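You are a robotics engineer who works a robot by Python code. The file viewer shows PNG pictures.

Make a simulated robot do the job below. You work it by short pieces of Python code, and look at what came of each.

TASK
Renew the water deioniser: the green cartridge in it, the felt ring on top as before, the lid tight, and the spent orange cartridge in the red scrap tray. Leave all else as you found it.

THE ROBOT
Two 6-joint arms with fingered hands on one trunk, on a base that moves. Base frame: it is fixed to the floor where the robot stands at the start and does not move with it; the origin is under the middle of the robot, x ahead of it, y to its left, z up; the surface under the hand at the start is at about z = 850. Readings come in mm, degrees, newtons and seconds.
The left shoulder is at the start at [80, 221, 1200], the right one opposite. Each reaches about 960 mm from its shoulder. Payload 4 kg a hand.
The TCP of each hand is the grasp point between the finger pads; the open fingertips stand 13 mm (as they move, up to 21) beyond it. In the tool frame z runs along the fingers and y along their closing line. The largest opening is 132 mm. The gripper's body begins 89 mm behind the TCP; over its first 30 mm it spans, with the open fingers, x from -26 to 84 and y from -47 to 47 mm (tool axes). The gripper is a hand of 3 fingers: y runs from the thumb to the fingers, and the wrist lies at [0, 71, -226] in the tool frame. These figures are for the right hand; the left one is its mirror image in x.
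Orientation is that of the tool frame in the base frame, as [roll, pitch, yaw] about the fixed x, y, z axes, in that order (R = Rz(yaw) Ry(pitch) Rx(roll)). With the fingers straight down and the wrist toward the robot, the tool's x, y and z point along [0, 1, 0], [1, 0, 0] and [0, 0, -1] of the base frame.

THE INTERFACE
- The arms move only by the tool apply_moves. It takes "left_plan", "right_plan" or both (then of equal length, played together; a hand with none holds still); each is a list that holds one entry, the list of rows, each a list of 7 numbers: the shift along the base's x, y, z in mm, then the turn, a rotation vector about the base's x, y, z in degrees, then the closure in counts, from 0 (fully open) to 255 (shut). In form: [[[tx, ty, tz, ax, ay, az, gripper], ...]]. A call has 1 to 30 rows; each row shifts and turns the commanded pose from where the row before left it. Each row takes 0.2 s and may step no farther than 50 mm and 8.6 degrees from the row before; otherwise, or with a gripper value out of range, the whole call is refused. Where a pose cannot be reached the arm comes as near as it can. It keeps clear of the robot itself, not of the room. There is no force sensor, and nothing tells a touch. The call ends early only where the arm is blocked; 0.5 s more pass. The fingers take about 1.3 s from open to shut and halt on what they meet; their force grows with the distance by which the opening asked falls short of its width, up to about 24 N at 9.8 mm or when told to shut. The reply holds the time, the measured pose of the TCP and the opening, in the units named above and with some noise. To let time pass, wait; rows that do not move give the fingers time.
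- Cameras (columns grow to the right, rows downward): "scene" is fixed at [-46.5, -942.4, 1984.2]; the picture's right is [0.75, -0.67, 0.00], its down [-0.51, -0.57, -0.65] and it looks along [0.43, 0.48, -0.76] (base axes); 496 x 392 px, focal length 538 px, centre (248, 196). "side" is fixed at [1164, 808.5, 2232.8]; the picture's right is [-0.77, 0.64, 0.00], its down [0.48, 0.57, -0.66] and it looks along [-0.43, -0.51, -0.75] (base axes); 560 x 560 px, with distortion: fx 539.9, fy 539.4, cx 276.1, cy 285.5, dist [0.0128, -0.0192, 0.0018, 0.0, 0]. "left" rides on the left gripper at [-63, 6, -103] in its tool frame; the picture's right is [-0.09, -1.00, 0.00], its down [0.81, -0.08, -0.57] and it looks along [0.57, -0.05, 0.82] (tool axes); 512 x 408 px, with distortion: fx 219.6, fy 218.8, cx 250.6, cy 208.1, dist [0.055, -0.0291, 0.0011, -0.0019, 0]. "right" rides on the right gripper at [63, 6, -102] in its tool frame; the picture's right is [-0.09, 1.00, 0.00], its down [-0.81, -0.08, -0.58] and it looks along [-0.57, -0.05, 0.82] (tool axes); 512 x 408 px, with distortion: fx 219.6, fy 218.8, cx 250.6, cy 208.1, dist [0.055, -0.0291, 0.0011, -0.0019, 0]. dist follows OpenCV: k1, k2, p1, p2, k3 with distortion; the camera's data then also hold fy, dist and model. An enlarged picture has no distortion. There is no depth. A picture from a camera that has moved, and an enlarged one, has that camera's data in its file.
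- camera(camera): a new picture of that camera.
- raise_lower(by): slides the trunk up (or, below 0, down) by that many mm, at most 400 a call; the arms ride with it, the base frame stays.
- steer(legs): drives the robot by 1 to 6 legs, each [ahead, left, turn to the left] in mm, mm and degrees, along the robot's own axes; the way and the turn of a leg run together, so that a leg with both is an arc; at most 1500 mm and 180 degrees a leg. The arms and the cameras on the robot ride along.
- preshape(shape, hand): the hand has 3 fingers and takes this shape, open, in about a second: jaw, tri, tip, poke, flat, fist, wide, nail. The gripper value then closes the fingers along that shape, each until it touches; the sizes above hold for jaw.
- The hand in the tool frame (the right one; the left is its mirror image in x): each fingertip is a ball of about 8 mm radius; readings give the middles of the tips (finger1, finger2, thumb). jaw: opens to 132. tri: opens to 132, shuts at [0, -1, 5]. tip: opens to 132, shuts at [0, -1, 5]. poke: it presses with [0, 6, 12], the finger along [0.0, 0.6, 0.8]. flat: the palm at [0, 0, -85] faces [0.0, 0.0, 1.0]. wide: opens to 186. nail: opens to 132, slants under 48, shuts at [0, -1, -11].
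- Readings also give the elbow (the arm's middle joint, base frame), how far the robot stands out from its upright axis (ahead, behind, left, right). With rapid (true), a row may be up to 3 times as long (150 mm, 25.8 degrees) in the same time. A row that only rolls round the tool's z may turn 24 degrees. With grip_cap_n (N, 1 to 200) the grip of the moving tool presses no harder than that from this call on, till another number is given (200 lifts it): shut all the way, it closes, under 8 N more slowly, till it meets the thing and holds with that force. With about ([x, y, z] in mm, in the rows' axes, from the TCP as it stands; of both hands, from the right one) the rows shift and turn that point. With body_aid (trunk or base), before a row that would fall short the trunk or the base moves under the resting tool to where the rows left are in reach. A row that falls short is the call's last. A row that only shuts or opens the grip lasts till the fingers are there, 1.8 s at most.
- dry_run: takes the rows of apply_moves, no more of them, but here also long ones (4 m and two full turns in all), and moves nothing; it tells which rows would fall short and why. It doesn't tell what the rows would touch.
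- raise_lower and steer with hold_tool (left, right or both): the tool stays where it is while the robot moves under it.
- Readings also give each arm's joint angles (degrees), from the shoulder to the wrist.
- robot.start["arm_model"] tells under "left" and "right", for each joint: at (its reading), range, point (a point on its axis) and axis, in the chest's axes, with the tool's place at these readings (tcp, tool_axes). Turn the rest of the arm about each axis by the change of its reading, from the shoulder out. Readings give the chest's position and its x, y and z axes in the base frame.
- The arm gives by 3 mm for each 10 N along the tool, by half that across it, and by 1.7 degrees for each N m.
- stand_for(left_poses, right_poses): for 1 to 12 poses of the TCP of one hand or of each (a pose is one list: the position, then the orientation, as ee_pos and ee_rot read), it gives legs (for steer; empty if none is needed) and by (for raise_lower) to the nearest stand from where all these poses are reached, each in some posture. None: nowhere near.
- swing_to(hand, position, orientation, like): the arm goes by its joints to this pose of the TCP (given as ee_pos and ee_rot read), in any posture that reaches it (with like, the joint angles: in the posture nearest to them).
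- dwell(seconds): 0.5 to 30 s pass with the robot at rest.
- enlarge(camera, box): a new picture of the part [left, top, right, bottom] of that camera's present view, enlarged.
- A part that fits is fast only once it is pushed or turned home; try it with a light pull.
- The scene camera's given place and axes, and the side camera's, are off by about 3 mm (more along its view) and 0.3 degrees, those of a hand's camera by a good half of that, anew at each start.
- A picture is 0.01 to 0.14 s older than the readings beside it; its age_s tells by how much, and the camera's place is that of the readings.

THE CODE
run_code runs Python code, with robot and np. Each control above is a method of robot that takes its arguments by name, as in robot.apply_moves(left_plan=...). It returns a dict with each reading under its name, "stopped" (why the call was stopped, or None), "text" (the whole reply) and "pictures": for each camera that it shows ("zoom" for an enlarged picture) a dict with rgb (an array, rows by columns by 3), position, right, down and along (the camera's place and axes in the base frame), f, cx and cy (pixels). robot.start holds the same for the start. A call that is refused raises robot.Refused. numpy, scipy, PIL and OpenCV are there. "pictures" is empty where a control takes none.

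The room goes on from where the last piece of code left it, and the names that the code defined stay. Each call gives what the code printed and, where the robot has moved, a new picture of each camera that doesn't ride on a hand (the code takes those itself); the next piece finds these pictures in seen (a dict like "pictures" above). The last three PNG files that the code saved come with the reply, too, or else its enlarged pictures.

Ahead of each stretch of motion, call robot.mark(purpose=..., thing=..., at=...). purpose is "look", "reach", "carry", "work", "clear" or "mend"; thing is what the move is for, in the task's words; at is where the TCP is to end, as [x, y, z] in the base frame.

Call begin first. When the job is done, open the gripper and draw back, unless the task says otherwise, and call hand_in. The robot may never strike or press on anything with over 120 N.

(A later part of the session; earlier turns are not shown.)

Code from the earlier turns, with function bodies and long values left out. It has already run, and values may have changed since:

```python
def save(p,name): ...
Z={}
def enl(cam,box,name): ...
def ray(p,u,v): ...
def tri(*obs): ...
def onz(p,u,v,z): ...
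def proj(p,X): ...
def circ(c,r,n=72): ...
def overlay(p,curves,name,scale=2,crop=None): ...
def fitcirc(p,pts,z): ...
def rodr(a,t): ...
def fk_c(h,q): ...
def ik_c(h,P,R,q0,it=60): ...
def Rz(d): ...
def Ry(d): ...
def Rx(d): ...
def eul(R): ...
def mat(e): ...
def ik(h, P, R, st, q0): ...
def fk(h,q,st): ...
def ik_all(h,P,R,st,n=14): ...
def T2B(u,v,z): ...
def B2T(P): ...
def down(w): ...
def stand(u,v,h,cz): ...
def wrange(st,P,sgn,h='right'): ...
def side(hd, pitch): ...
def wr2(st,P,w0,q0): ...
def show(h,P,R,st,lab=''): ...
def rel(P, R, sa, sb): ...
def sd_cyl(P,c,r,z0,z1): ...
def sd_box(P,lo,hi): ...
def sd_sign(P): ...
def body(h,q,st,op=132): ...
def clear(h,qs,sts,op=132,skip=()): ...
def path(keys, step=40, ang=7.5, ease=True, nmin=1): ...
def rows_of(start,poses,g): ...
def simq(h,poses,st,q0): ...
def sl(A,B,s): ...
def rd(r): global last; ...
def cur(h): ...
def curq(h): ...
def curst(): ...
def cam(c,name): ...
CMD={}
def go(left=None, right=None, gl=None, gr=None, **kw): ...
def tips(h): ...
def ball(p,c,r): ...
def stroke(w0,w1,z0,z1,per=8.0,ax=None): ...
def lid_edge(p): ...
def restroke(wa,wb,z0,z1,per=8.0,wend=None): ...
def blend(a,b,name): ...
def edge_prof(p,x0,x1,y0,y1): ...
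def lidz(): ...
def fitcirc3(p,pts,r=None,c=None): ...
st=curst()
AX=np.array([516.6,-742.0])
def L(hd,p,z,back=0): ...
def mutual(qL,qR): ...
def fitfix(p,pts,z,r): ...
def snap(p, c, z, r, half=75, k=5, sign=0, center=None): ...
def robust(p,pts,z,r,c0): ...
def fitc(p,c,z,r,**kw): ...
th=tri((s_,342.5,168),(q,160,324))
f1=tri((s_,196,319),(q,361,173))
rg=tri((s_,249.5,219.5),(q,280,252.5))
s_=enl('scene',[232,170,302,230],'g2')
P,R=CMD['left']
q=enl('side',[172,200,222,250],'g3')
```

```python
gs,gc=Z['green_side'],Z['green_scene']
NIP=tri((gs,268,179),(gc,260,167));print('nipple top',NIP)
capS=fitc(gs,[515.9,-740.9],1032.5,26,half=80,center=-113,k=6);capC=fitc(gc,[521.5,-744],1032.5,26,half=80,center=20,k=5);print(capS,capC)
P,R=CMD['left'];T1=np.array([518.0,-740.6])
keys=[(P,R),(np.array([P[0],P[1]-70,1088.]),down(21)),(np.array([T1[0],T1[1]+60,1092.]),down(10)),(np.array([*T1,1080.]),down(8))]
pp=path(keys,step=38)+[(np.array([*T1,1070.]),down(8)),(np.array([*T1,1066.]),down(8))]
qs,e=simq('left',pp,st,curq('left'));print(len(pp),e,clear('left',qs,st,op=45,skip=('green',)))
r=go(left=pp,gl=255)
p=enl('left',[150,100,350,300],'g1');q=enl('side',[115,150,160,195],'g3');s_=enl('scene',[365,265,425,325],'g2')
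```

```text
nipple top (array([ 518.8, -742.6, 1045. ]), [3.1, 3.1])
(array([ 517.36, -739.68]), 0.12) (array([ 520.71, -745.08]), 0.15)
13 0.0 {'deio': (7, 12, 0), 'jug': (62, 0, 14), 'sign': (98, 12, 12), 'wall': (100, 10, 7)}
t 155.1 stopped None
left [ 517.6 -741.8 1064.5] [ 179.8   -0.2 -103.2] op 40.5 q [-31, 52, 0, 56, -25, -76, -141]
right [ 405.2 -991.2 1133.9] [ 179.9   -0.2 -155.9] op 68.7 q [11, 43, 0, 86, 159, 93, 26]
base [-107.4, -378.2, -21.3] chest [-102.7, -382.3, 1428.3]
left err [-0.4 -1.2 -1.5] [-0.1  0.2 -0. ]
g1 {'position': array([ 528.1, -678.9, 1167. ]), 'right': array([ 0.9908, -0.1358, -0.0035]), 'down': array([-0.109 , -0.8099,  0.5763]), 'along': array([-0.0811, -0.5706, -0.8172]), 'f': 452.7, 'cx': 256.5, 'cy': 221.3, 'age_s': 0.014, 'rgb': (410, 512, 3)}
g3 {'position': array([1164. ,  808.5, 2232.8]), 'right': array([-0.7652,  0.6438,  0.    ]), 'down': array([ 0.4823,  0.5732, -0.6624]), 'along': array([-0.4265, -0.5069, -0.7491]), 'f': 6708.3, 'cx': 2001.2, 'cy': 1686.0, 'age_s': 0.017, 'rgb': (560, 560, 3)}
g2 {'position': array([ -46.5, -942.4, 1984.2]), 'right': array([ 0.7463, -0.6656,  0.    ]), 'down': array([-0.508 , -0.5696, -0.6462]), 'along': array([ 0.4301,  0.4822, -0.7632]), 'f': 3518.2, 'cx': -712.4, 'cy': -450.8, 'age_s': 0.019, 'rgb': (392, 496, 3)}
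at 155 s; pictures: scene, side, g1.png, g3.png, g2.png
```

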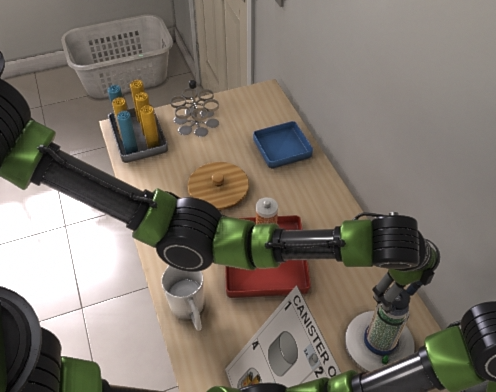

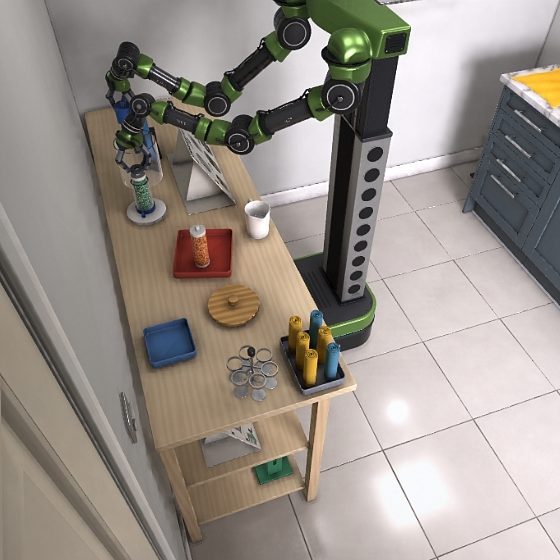

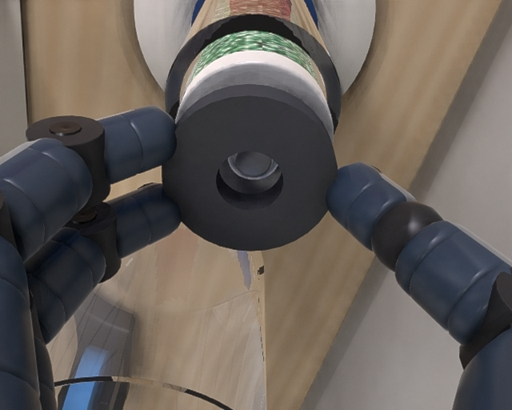

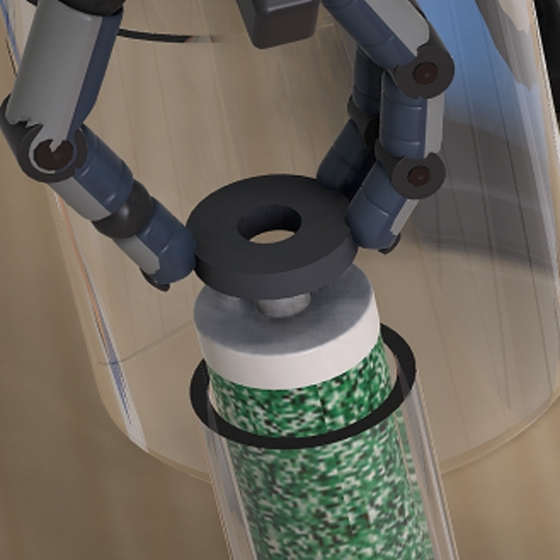

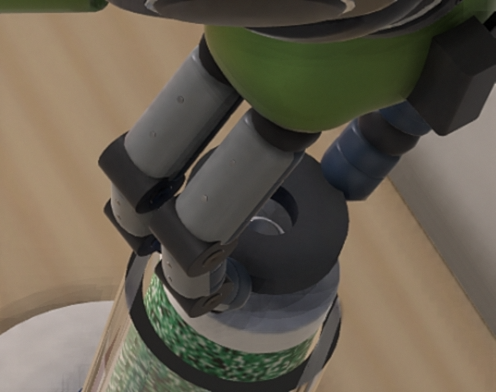

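```python
hole=tri((q,268.5,224),(s_,272,209));print('hole top',hole,hole[0]-NIP[0])
rs_=fitc(q,onz(q,268.5,224,1060)[:2],1060,24,half=50,center=-113,k=5);rc_=fitc(s_,onz(s_,272,209,1060)[:2],1060,24,half=45,center=-35,k=5);print(rs_,rc_)
for z in (1058,1059.5,1061):
    a=fitc(q,onz(q,268.5,224,z)[:2],z,24,half=50,center=-113,k=5)[0]-capS[0];b=fitc(s_,onz(s_,272,209,z)[:2],z,24,half=45,center=-35,k=5)[0]-capC[0]
    c=onz(p,250,181,z)[:2]-onz(p,254,163,1045.3)[:2]
    print(z,a.round(1),b.round(1),c.round(1))
overlay(q,[circ((*rs_[0],1060),24),circ((*rs_[0],1060),9),circ((*capS[0],1032.5),26)],'o1.png');overlay(s_,[circ((*rc_[0],1060),24),circ((*rc_[0],1060),9),circ((*capC[0],1032.5),26)],'o2.png')
p2=enl('left',[215,160,285,230],'g4')
```

```text
hole top (array([ 518.3, -743. , 1059.9]), [3.5, 3.5]) [-0.5 -0.4 14.9]
(array([ 516.36, -739.77]), 0.09) (array([ 520.7 , -743.26]), 0.13)
1058 [-2.1 -2.8] [1.3 2.2] [-0.8  1.3]
1059.5 [-1.3 -0.7] [0.3 1.9] [-0.7  2.1]
1061 [-0.4  1.3] [-0.7  1.6] [-0.6  3. ]
g4 {'position': array([ 528.1, -678.9, 1167. ]), 'right': array([ 0.9908, -0.1358, -0.0035]), 'down': array([-0.109 , -0.8099,  0.5763]), 'along': array([-0.0811, -0.5706, -0.8172]), 'f': 1282.8, 'cx': 259.1, 'cy': 281.1, 'age_s': 0.014, 'rgb': (410, 512, 3)}
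at 155 s; pictures: o1.png, o2.png, g4.png
```

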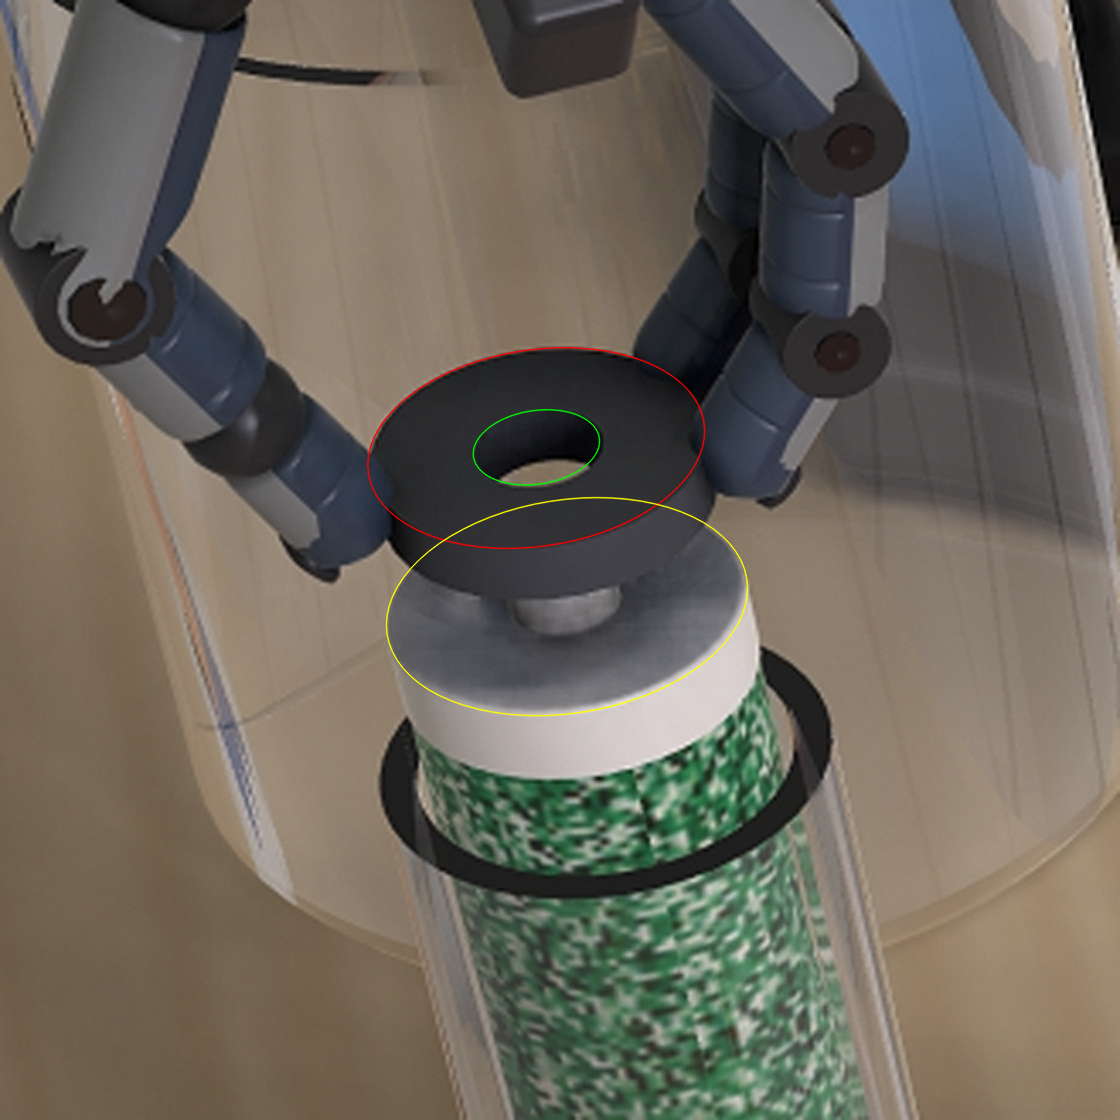

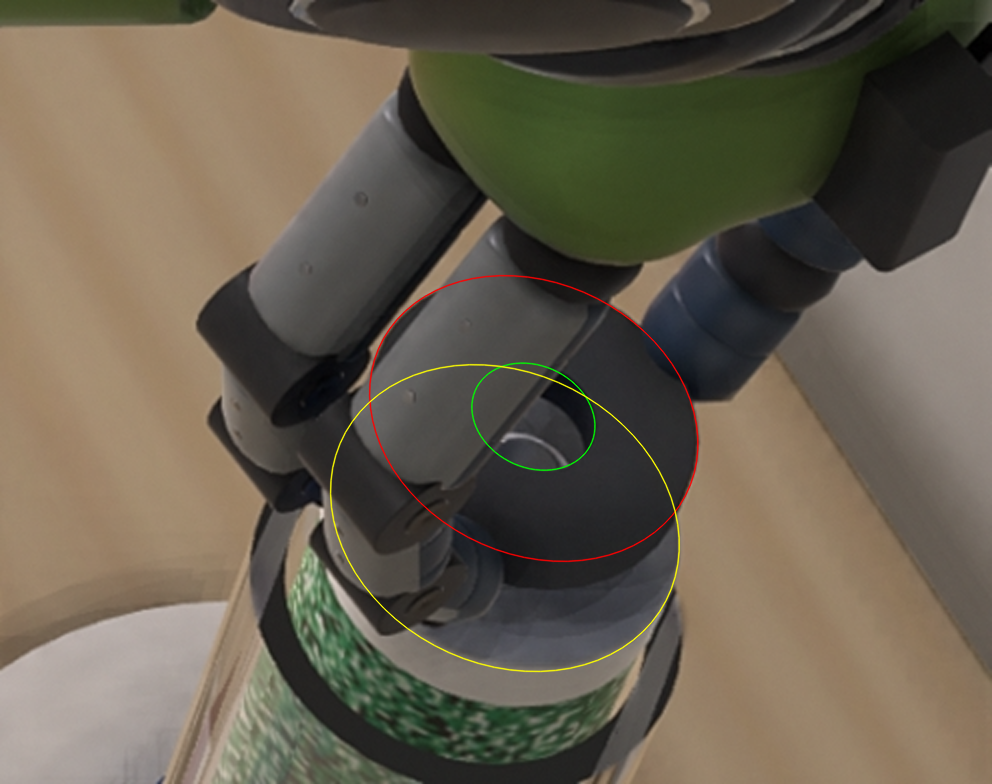

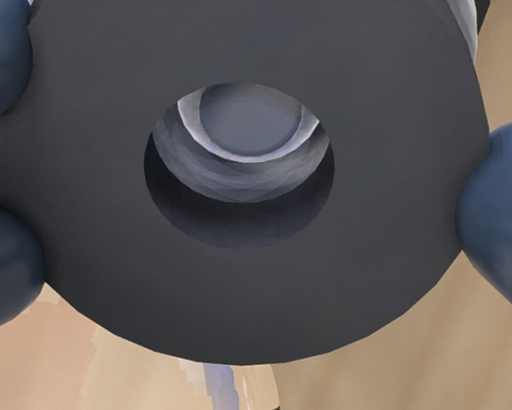

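```python
P,R=CMD['left'];P=P+[0.6,-0.8,0]
r=go(left=[(P+[0,0,dz],R) for dz in (-3,-7,-11,-15,-18.5)],gl=255)
p=enl('left',[150,100,350,300],'g1');q=enl('side',[120,160,156,196],'g3')
```

```text
t 156.5 stopped None
left [ 517.8 -741.3 1046.6] [ 179.8   -0.2 -103.2] op 40.6 q [-31, 51, 0, 54, -25, -74, -140]
right [ 405.2 -991.2 1133.8] [ 179.9   -0.3 -155.9] op 68.7 q [11, 43, 0, 86, 159, 93, 26]
base [-107.4, -378.2, -21.3] chest [-102.7, -382.3, 1428.3]
left err [-0.8  0.1 -0.9] [-0.1  0.2 -0. ]
g1 {'position': array([ 528.3, -677.4, 1148.8]), 'right': array([ 0.9906, -0.1364, -0.0035]), 'down': array([-0.1094, -0.809 ,  0.5775]), 'along': array([-0.0815, -0.5717, -0.8164]), 'f': 452.7, 'cx': 256.5, 'cy': 221.3, 'age_s': 0.043, 'rgb': (410, 512, 3)}
g3 {'position': array([1164. ,  808.5, 2232.8]), 'right': array([-0.7652,  0.6438,  0.    ]), 'down': array([ 0.4823,  0.5732, -0.6624]), 'along': array([-0.4265, -0.5069, -0.7491]), 'f': 8370.1, 'cx': 2420.6, 'cy': 1949.1, 'age_s': 0.046, 'rgb': (560, 560, 3)}
at 157 s; pictures: scene, side, g1.png, g3.png
```

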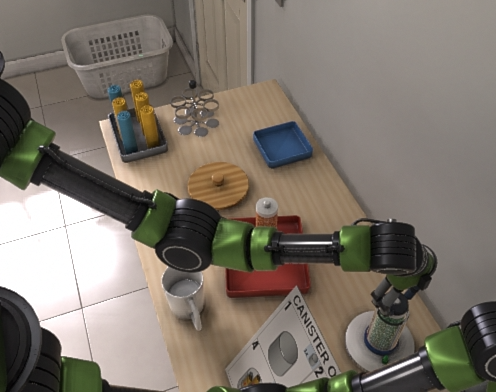

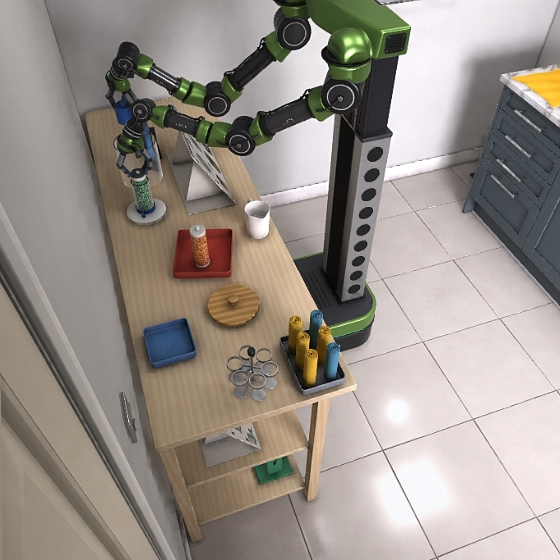

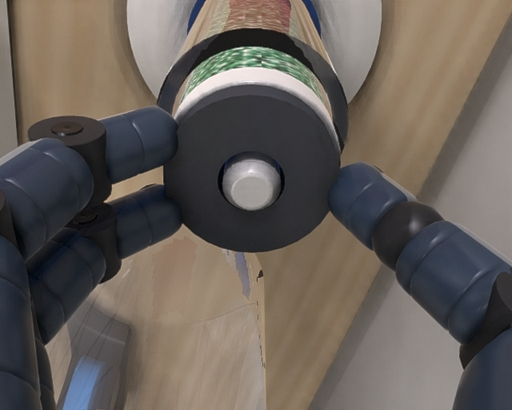

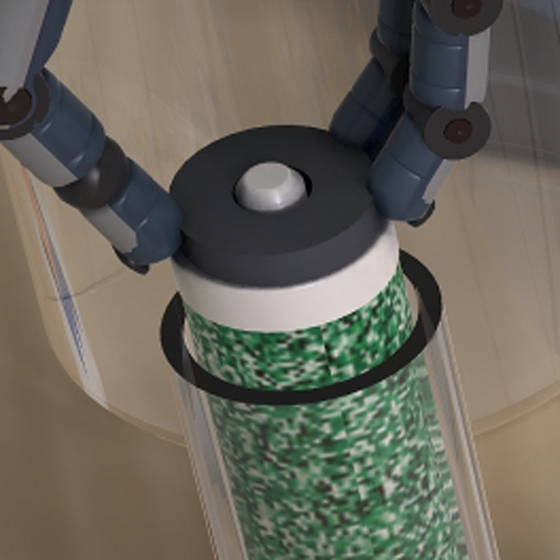

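```python
st=curst();AX=np.array([517.3,-742.0])
P,R=CMD['left']
robot.mark(purpose='clear',thing='felt ring',at=[float(x) for x in P])
r=go(left=[(P,R)],gl=55,grip_cap_n=200)
ppL=path([CMD['left'],L(-77,58,1032,5),L(-70,34,985,8),L(-67,22,933,2)],step=25,ang=7.5)
qsL,e=simq('left',ppL,st,curq('left'));print(len(ppL),e,clear('left',qsL,st,op=104,skip=('green',)))
LA=np.array([518.0,-741.5])
ppR=[CMD['right']]*5+path([CMD['right'],(np.array([LA[0]-22,LA[1]-45,1130.]),down(-23)),(np.array([*LA,1105.]),down(-17))],step=30)
qsR,e=simq('right',ppR,st,curq('right'));print(len(ppR),e,qsR[-1].round(),clear('right',qsR,st,op=70,skip=('green',)))
print([mutual(qsL[min(i,len(qsL)-1)],qsR[i]) for i in range(len(qsR))])
n=len(ppR);ppL2=ppL+[ppL[-1]]*(n-len(ppL))
d=robot.dry_run(left_plan=[rows_of(CMD['left'],ppL2,55)],right_plan=[rows_of(CMD['right'],ppR,255)])['text'];print(d)
```

```text
t 157.9 stopped None
left [ 517.7 -741.2 1046.3] [ 179.8   -0.2 -103.2] op 103.2 q [-31, 51, 0, 54, -25, -74, -140]
right [ 405.2 -991.1 1133.9] [ 179.9   -0.2 -155.9] op 68.7 q [11, 43, 0, 86, 159, 93, 26]
base [-107.4, -378.2, -21.3] chest [-102.7, -382.3, 1428.3]
left err [-0.9  0.2 -1.2] [-0.1  0.2 -0. ]
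12 0.0 {'deio': (18, 7, 2), 'sign': (34, 11, 10), 'table': (40, 11, 8), 'jug': (44, 11, 12)}
16 0.0 [-13.  41.   0.  83. 161.  88.  24.] {'deio': (48, 15, 0), 'sign': (89, 15, 12), 'can': (93, 8, 0), 'wall': (97, 15, 2)}
[106, 129, 153, 177, 195, 195, 176, 162, 155, 157, 164, 158, 146, 127, 103, 95]
every row is in reach
left fingertips at the last pose, as now bent (base frame): [[458.0, -744.0, 919.0], [458.0, -752.0, 942.0], [577.0, -742.0, 931.0]]
right fingertips at the last pose, as now bent (base frame): [[474.0, -724.0, 1099.0], [489.0, -705.0, 1099.0], [550.0, -768.0, 1100.0]]
at 158 s; pictures: scene, side
```

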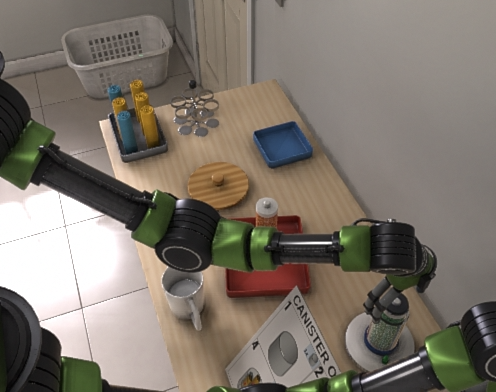

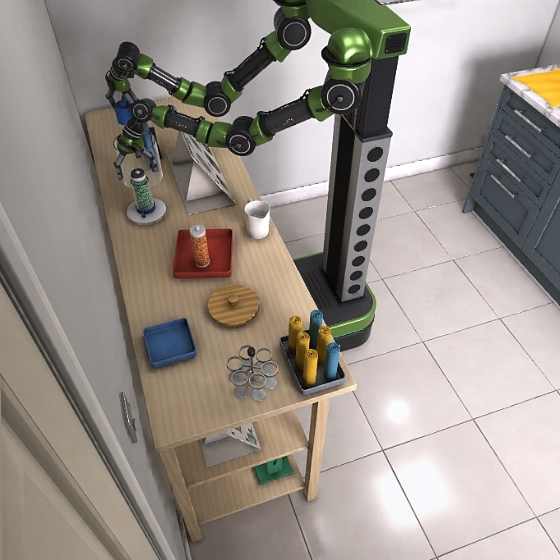

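```python
p=enl('right',[130,60,400,330],'g1');q=enl('side',[100,80,150,130],'g3')
blend(Z['lidgrip'],p,'o1.png');print(last['right_fingertips'])
```

```text
g1 {'position': array([  346.5, -1011.7,  1237.2]), 'right': array([-0.3233,  0.9463,  0.0014]), 'down': array([0.7757, 0.2641, 0.5733]), 'along': array([ 0.5421,  0.1864, -0.8194]), 'f': 337.3, 'cx': 234.0, 'cy': 224.5, 'age_s': 0.033, 'rgb': (410, 512, 3)}
g3 {'position': array([1164. ,  808.5, 2232.8]), 'right': array([-0.7652,  0.6438,  0.    ]), 'down': array([ 0.4823,  0.5732, -0.6624]), 'along': array([-0.4265, -0.5069, -0.7491]), 'f': 6037.4, 'cx': 1968.6, 'cy': 2301.4, 'age_s': 0.041, 'rgb': (560, 560, 3)}
[[11.2, 45.6, 4.6], [-11.6, 44.3, 4.9], [0.1, -42.2, 3.9]]
at 158 s; pictures: g1.png, g3.png, o1.png
```

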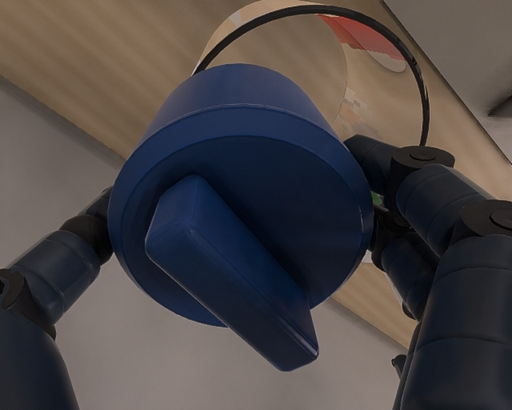

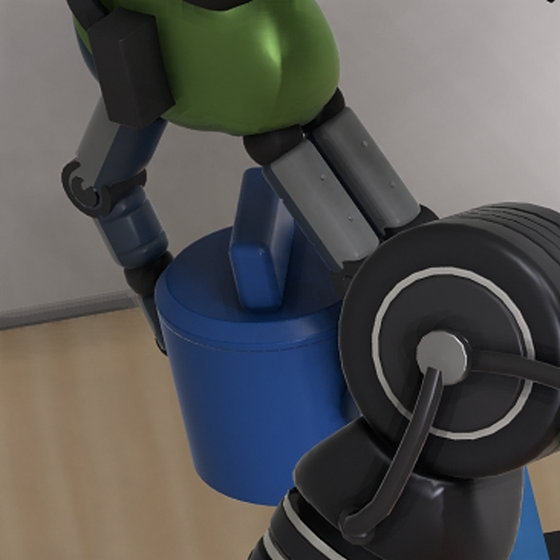

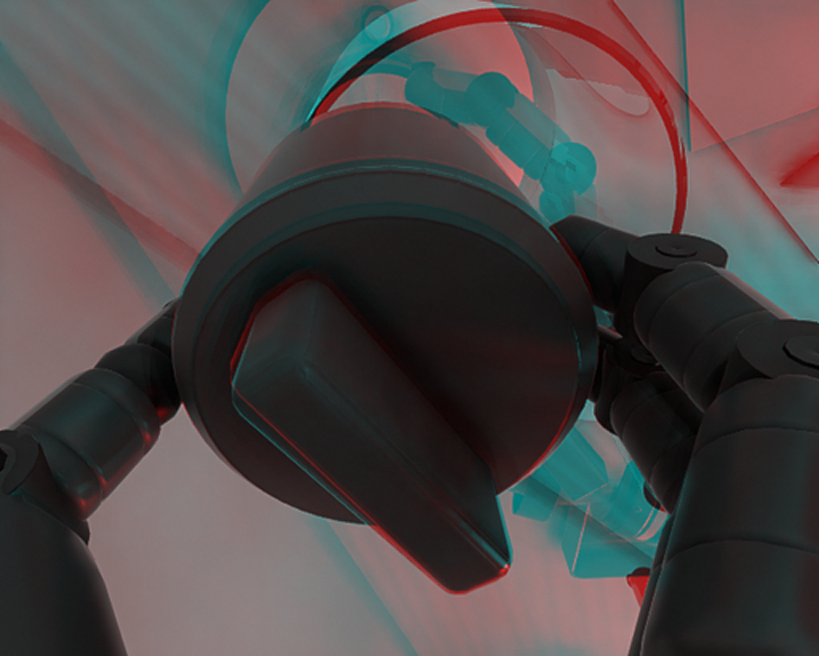

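```python
robot.mark(purpose='carry',thing='deioniser lid',at=[*map(float,LA),1036])
r=go(left=ppL,gl=55,right=ppR,gr=255)
p=enl('left',[90,20,420,408],'g1');q=enl('side',[110,135,170,195],'g3');s_=enl('scene',[360,255,440,335],'g2')
```

```text
t 162.5 stopped None
left [ 516.8 -740.   933. ] [-179.9  -68.1  -88.3] op 103.0 q [-19, 22, 0, 62, 29, -11, -135]
right [ 515.9 -741.9 1104.2] [-180.     0.  -127.9] op 68.7 q [-13, 40, 0, 85, 161, 88, 24]
base [-107.4, -378.2, -21.3] chest [-102.9, -380.6, 1430.1]
left err [-0.4  0.1 -0.7] [-0.1 -0.  -0. ]
right err [-2.1 -0.4 -0.8] [-0.  -0.   0.3]
g1 {'position': array([ 507.5, -621.7,  913. ]), 'right': array([ 0.9943,  0.0658, -0.0848]), 'down': array([0.0675, 0.232 , 0.9703]), 'along': array([ 0.0835, -0.9704,  0.2262]), 'f': 235.4, 'cx': 250.5, 'cy': 199.0, 'age_s': 0.022, 'rgb': (410, 512, 3)}
g3 {'position': array([1164. ,  808.5, 2232.8]), 'right': array([-0.7652,  0.6438,  0.    ]), 'down': array([ 0.4823,  0.5732, -0.6624]), 'along': array([-0.4265, -0.5069, -0.7491]), 'f': 5031.2, 'cx': 1547.5, 'cy': 1404.5, 'age_s': 0.024, 'rgb': (560, 560, 3)}
g2 {'position': array([ -46.5, -942.4, 1984.2]), 'right': array([ 0.7463, -0.6656,  0.    ]), 'down': array([-0.508 , -0.5696, -0.6462]), 'along': array([ 0.4301,  0.4822, -0.7632]), 'f': 2638.7, 'cx': -496.8, 'cy': -289.1, 'age_s': 0.026, 'rgb': (392, 496, 3)}
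at 163 s; pictures: scene, side, g1.png, g3.png, g2.png
```

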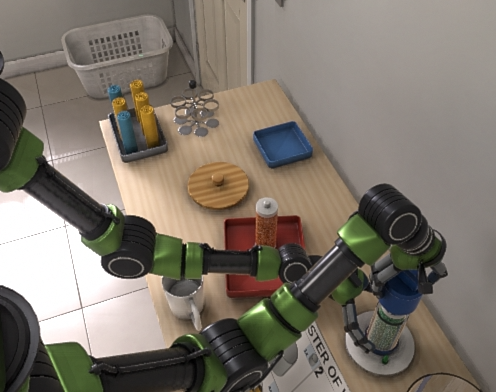

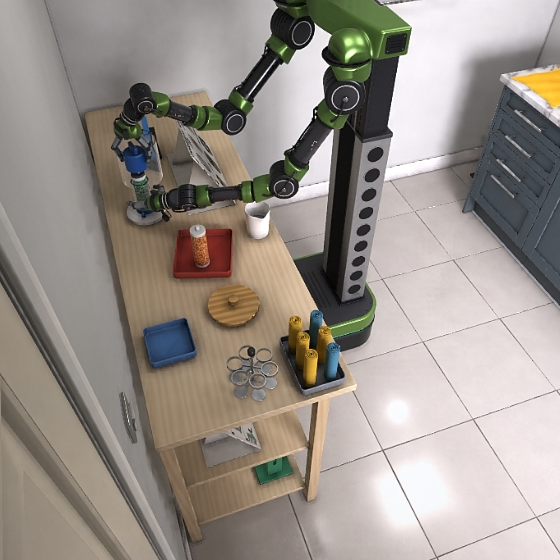

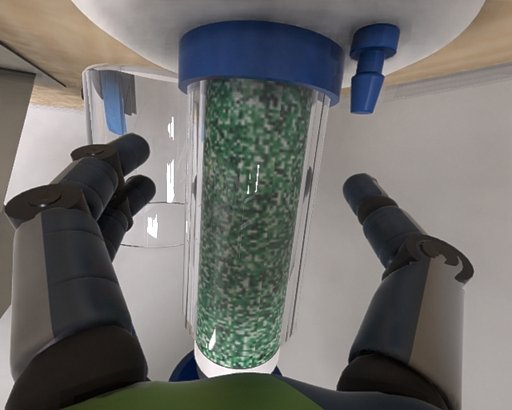

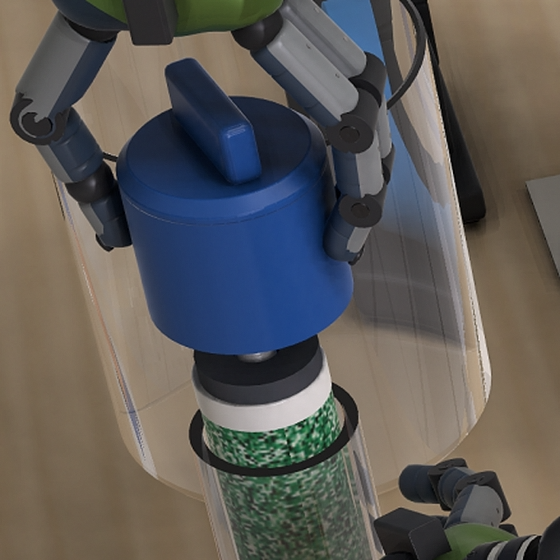

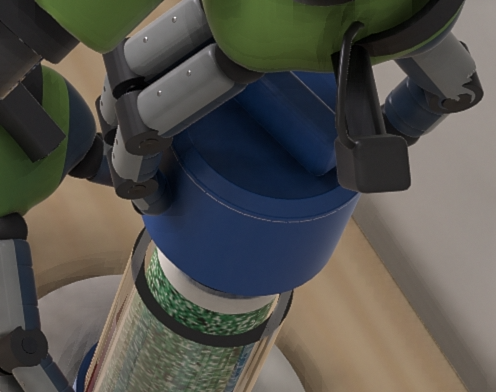

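```python
r=go(left=[CMD['left']],gl=255)
print(last['left_fingertips'])
q=enl('side',[110,135,170,195],'g3');s_=enl('scene',[360,255,440,335],'g2')
def lidfit(q,s_,zb0,pa=None,pb=None):
    rs=fitc(q,[516.3,-741.3],1003.5,33,sign=1,half=60);rc=fitc(s_,[521.8,-744.3],1003.5,33,sign=1,half=45)
    print('rim',rs,rc)
    for z in (zb0-2,zb0,zb0+2):
        a=fitc(q,fitfix(q,pa,z,38.6)[0],z,38.6,half=70,k=4);b=fitc(s_,fitfix(s_,pb,z,38.6)[0],z,38.6,half=55,k=4)
        print(z,'side',(a[0]-rs[0]).round(1),a[1],'scene',(b[0]-rc[0]).round(1),b[1])
    return rs,rc,a,b,z
rs,rc,a,b,z=lidfit(q,s_,1069,[(155,320),(185,346),(240,355),(310,339),(350,300)],[(152,240),(185,280),(245,295),(300,282)])
overlay(q,[circ((*rs[0],1003.5),33),circ((*a[0],z),38.6),circ((*a[0],z+62),38.6),circ((*a[0],z+66.5),34)],'o1.png');overlay(s_,[circ((*rc[0],1003.5),33),circ((*b[0],z),38.6),circ((*b[0],z+62),38.6),circ((*b[0],z+66.5),34)],'o2.png')
c1=fitc(Z['d1'],[518.6,-741.8],990,38.6,half=70,k=4)[0]
overlay(Z['d1'],[circ((*c1,990),38.6),circ((*c1,1052),38.6),circ((*c1,1056.5),34)],'o3.png',crop=(100,40,380,320),scale=3)
```

```text
t 164.8 stopped None
left [ 517.5 -741.8  931.3] [-179.9  -68.1  -88.3] op 58.8 q [-19, 22, 0, 62, 29, -11, -135]
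right [ 516.4 -742.2 1103.7] [-180.     0.  -127.9] op 68.7 q [-13, 40, 0, 84, 161, 88, 24]
base [-107.4, -378.2, -21.3] chest [-102.6, -380.9, 1430.1]
left err [ 0.3 -1.7 -2.4] [-0.1 -0.  -0. ]
[[-12.0, 38.7, 4.6], [11.9, 37.4, 5.5], [0.0, -38.6, 3.4]]
g3 {'position': array([1164. ,  808.5, 2232.8]), 'right': array([-0.7652,  0.6438,  0.    ]), 'down': array([ 0.4823,  0.5732, -0.6624]), 'along': array([-0.4265, -0.5069, -0.7491]), 'f': 5031.2, 'cx': 1547.5, 'cy': 1404.5, 'age_s': 0.016, 'rgb': (560, 560, 3)}
g2 {'position': array([ -46.5, -942.4, 1984.2]), 'right': array([ 0.7463, -0.6656,  0.    ]), 'down': array([-0.508 , -0.5696, -0.6462]), 'along': array([ 0.4301,  0.4822, -0.7632]), 'f': 2638.7, 'cx': -496.8, 'cy': -289.1, 'age_s': 0.018, 'rgb': (392, 496, 3)}
rim (array([ 516.32, -741.25]), 0.09) (array([ 521.85, -744.29]), 0.08)
1067 side [-1.3  4. ] 0.1 scene [-6.1 -1.9] 0.31
1069 side [-0.2  6.5] 0.11 scene [-7.3 -2.2] 0.4
1071 side [0.8 9.1] 0.13 scene [-8.5 -2.7] 0.35
at 165 s; pictures: scene, side, o1.png, o2.png, o3.png
```

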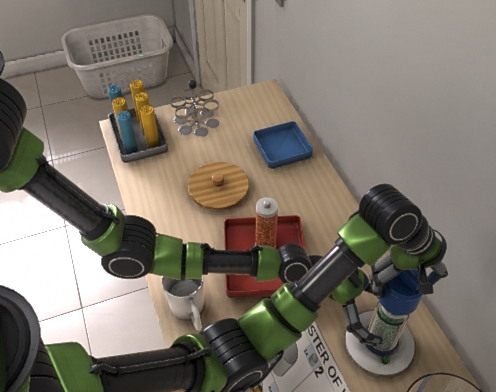

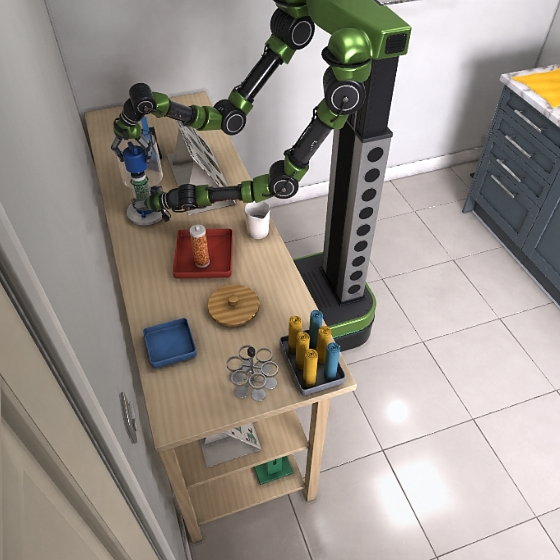

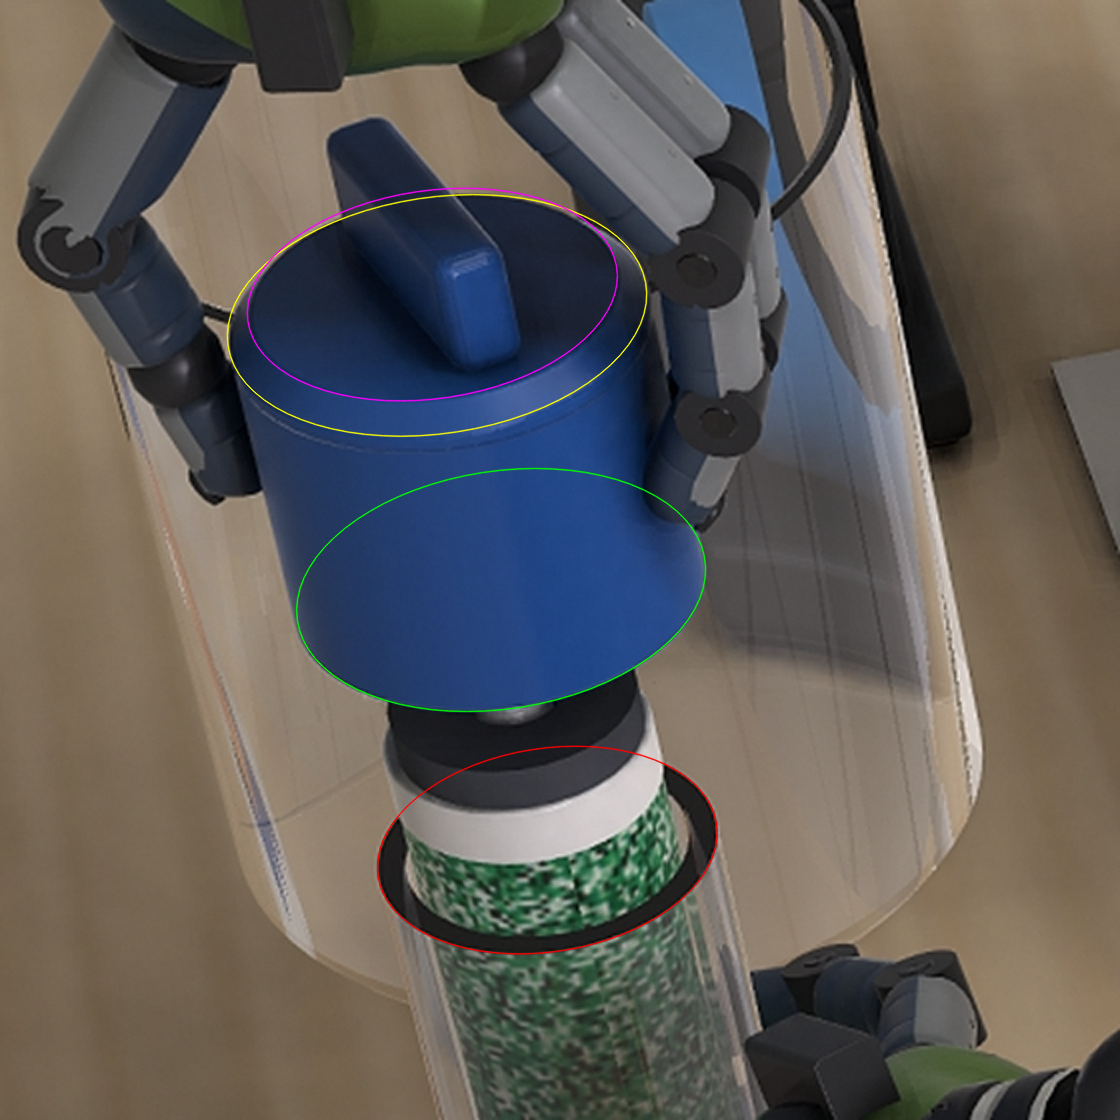

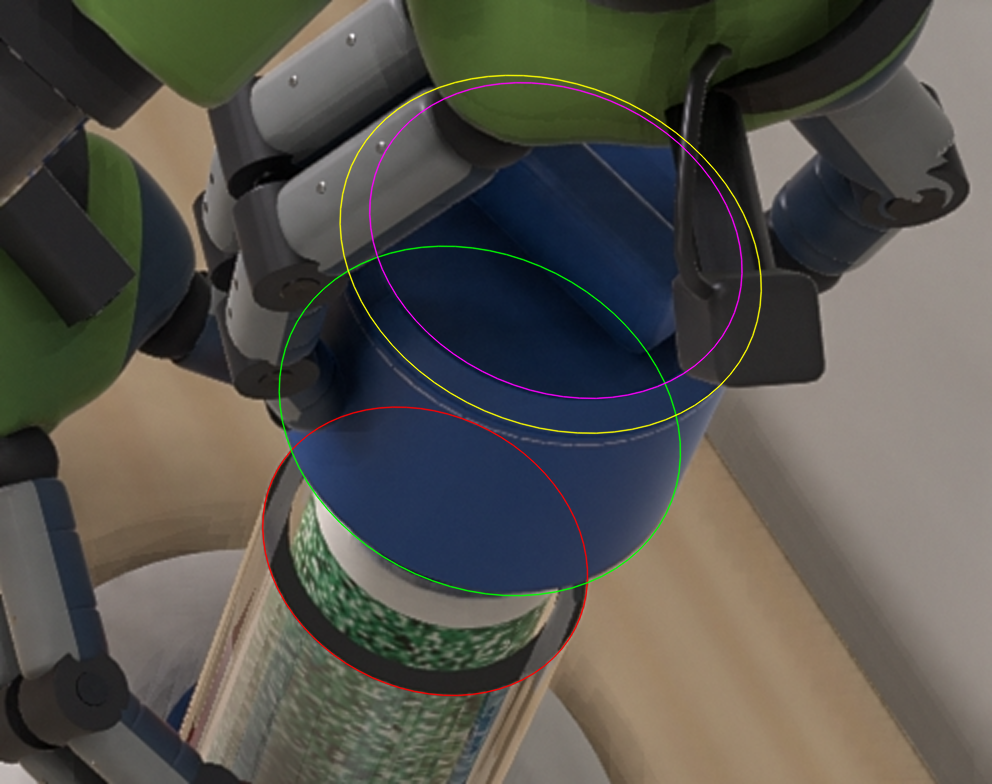

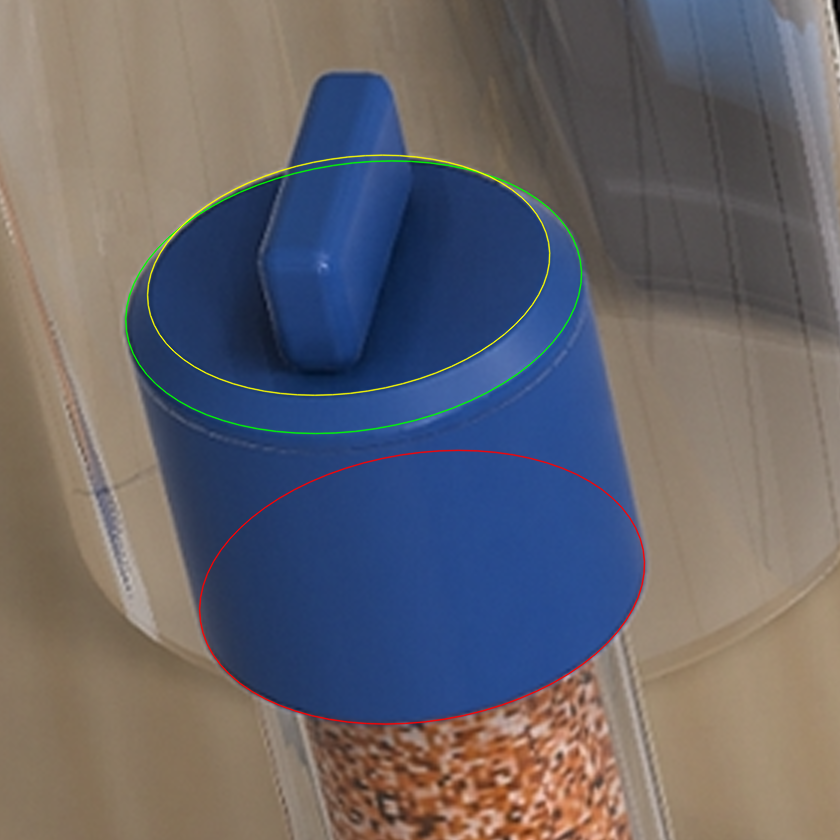

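```python
P,R=CMD['right'];dxy=np.array([3.4,1.1,0]);R1=down(-16)
pp=[(P+dxy*s+[0,0,dz],R1) for s,dz in ((0.7,-6),(1,-17),(1,-31),(1,-44),(1,-52))]
r=go(right=pp,gr=255)
q=enl('side',[110,145,170,205],'g3');s_=enl('scene',[360,265,440,345],'g2');p=enl('left',[170,270,310,390],'g1')
def lidfit2(q,s_,zb0,c0=(0,0)):
    rs=np.array([516.3,-741.25]);rc=np.array([521.85,-744.3]);o=[]
    a=fitc(q,rs+c0,zb0,38.6,half=70,k=9)[0];b=fitc(s_,rc+c0,zb0,38.6,half=50,k=7)[0]
    a,ea=fitc(q,a,zb0,38.6,half=70,k=3);b,eb=fitc(s_,b,zb0,38.6,half=50,k=3)
    da=a-rs;db=b-rc;ga=np.array([0.53,1.27]);gb=np.array([-0.59,-0.2]);g=ga-gb;t=-(da-db)@g/(g@g)
    print('lid bottom z',round(zb0+t,1),'offset',(da+ga*t).round(1),(db+gb*t).round(1),ea,eb)
    return a,b
a,b=lidfit2(q,s_,1011)
overlay(q,[circ((*a,1011),38.6),circ((516.3,-741.25,1003.5),33)],'o1.png');overlay(s_,[circ((*b,1011),38.6),circ((521.85,-744.3,1003.5),33)],'o2.png')
```

```text
t 166.6 stopped None
left [ 517.7 -742.1  931.3] [-179.9  -68.   -88.4] op 58.4 q [-19, 22, 0, 62, 30, -12, -135]
right [ 519.9 -740.8 1051.2] [-1.800e+02 -1.000e-01 -1.269e+02] op 68.7 q [-13, 37, 0, 81, 162, 82, 25]
base [-107.4, -378.2, -21.3] chest [-101.6, -381.9, 1429.1]
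right err [-1.5 -0.4 -1.8] [-0.1  0.1  0.3]
g3 {'position': array([1164. ,  808.5, 2232.8]), 'right': array([-0.7652,  0.6438,  0.    ]), 'down': array([ 0.4823,  0.5732, -0.6624]), 'along': array([-0.4265, -0.5069, -0.7491]), 'f': 5031.2, 'cx': 1547.5, 'cy': 1311.1, 'age_s': 0.027, 'rgb': (560, 560, 3)}
g2 {'position': array([ -46.5, -942.4, 1984.2]), 'right': array([ 0.7463, -0.6656,  0.    ]), 'down': array([-0.508 , -0.5696, -0.6462]), 'along': array([ 0.4301,  0.4822, -0.7632]), 'f': 2638.7, 'cx': -496.8, 'cy': -338.1, 'age_s': 0.029, 'rgb': (392, 496, 3)}
g1 {'position': array([ 508.1, -623.5,  912.1]), 'right': array([ 0.9942,  0.0637, -0.0863]), 'down': array([0.0695, 0.231 , 0.9705]), 'along': array([ 0.0817, -0.9709,  0.2253]), 'f': 771.9, 'cx': 292.0, 'cy': -215.5, 'age_s': 0.024, 'rgb': (410, 512, 3)}
lid bottom z 1010.2 offset [0.4 0.1] [0.3 0.2] 0.21 0.06
at 167 s; pictures: scene, side, g1.png, o1.png, o2.png
```

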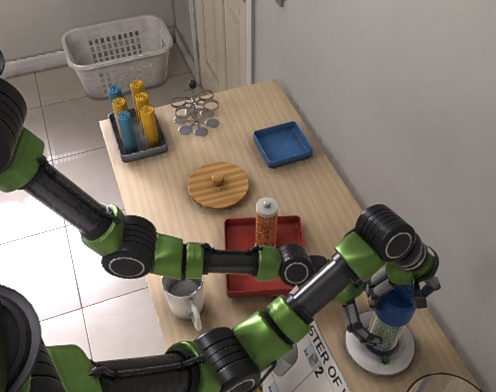

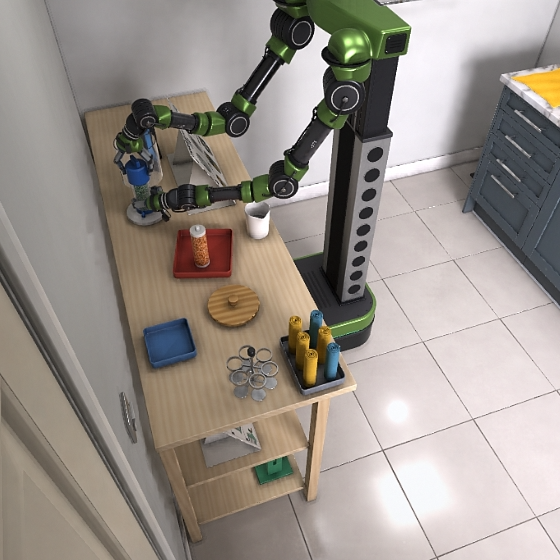

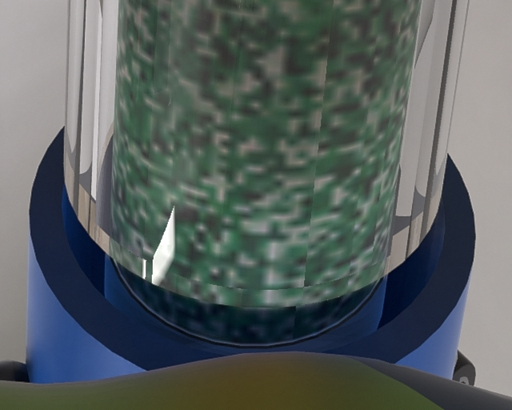

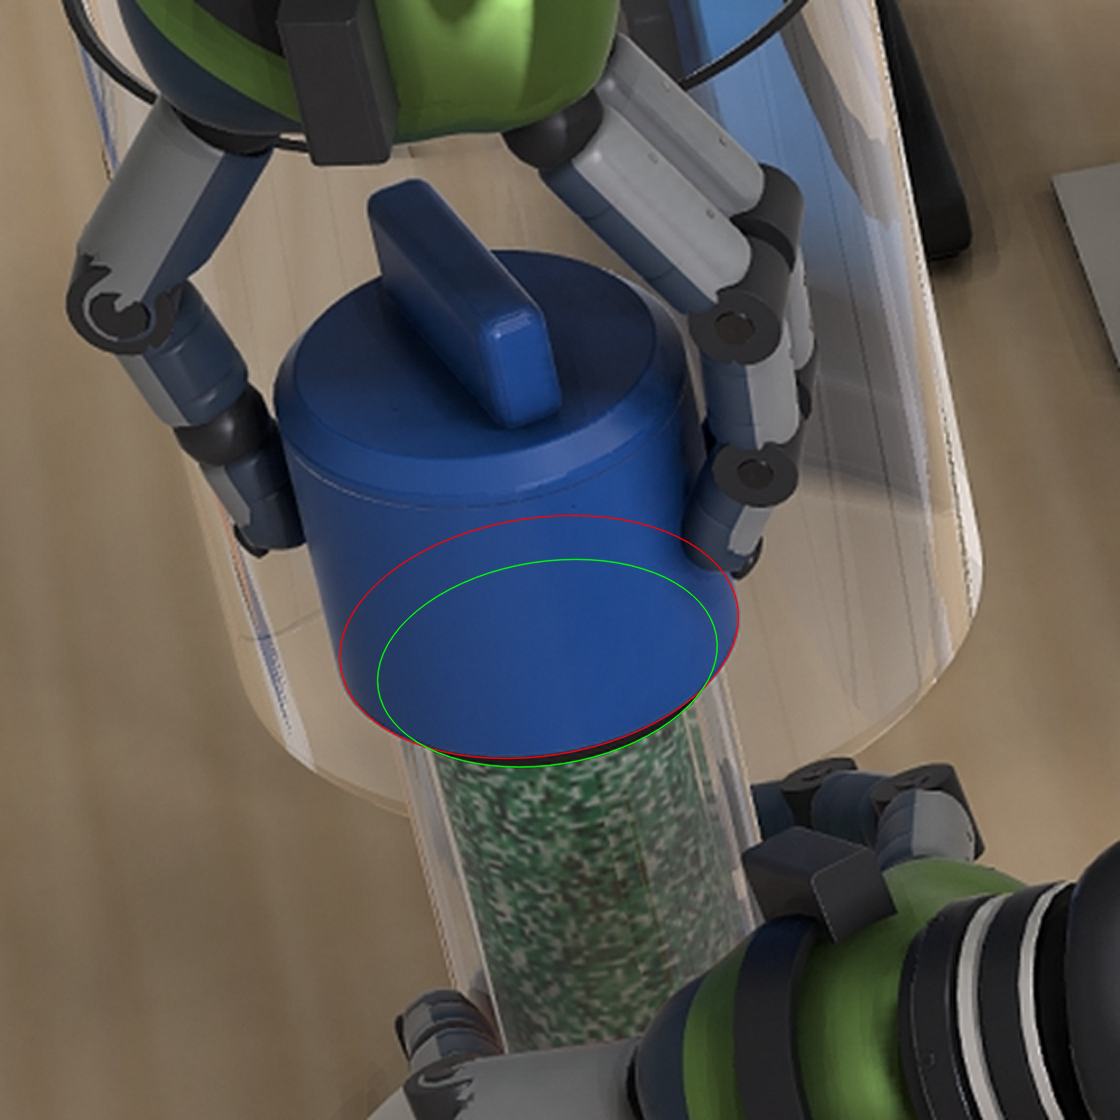

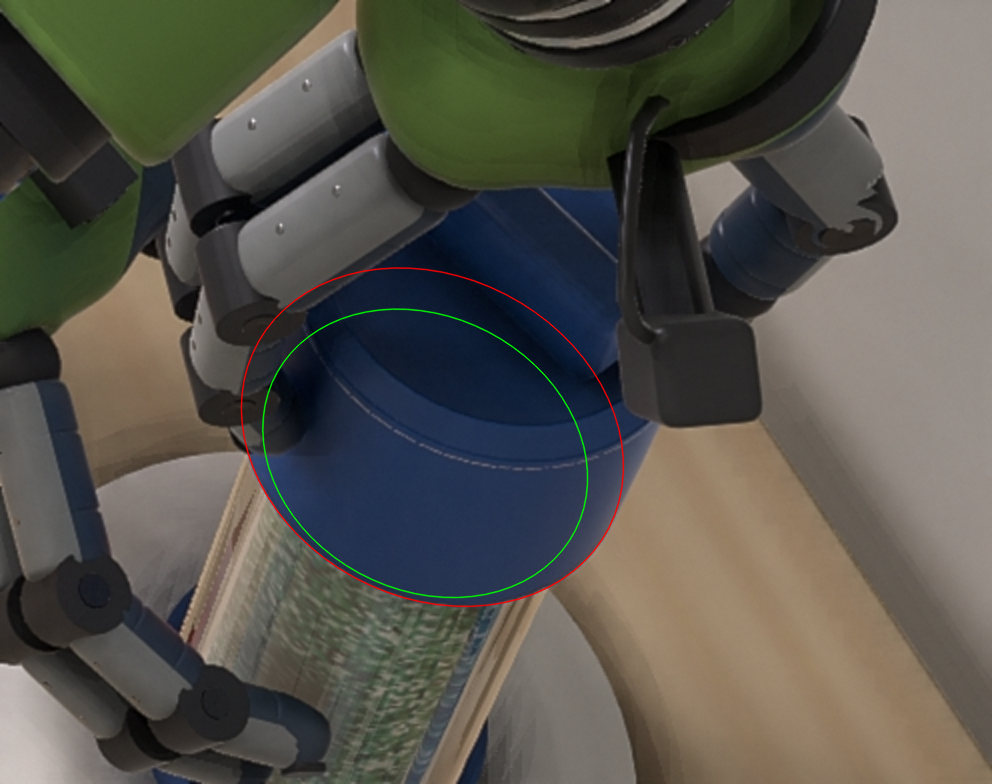

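```python
P,R=CMD['right'];P=P+[-0.3,0,0]
r=go(right=[(P+[0,0,dz],R) for dz in (-3.5,-7,-10,-13)],gr=255)
q=enl('side',[110,145,170,205],'g3');s_=enl('scene',[360,265,440,345],'g2');p=enl('left',[170,270,310,390],'g1')
a,b=lidfit2(q,s_,1000);q=lidz()
```

```text
t 167.7 stopped None
left [ 517.6 -742.1  931.3] [-179.9  -68.   -88.4] op 58.4 q [-19, 22, 0, 62, 30, -12, -135]
right [ 519.3 -739.5 1038.2] [ 179.8   -0.2 -126.9] op 68.5 q [-13, 37, 0, 79, 162, 80, 26]
base [-107.4, -378.2, -21.3] chest [-101.9, -381.8, 1429.0]
right err [-1.8  0.9 -1.8] [-0.   0.3  0.3]
g3 {'position': array([1164. ,  808.5, 2232.8]), 'right': array([-0.7652,  0.6438,  0.    ]), 'down': array([ 0.4823,  0.5732, -0.6624]), 'along': array([-0.4265, -0.5069, -0.7491]), 'f': 5031.2, 'cx': 1547.5, 'cy': 1311.1, 'age_s': 0.023, 'rgb': (560, 560, 3)}
g2 {'position': array([ -46.5, -942.4, 1984.2]), 'right': array([ 0.7463, -0.6656,  0.    ]), 'down': array([-0.508 , -0.5696, -0.6462]), 'along': array([ 0.4301,  0.4822, -0.7632]), 'f': 2638.7, 'cx': -496.8, 'cy': -338.1, 'age_s': 0.025, 'rgb': (392, 496, 3)}
g1 {'position': array([ 508. , -623.5,  912.2]), 'right': array([ 0.9942,  0.0638, -0.0862]), 'down': array([0.0693, 0.2309, 0.9705]), 'along': array([ 0.0818, -0.9709,  0.2252]), 'f': 771.9, 'cx': 292.0, 'cy': -215.5, 'age_s': 0.02, 'rgb': (410, 512, 3)}
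lid bottom z 997.1 offset [-0.  -0.1] [-0.1 -0. ] 0.1 0.07
lid rise 8.97 nozzle 473.9
at 168 s; pictures: scene, side, g3.png, g2.png, g1.png
```

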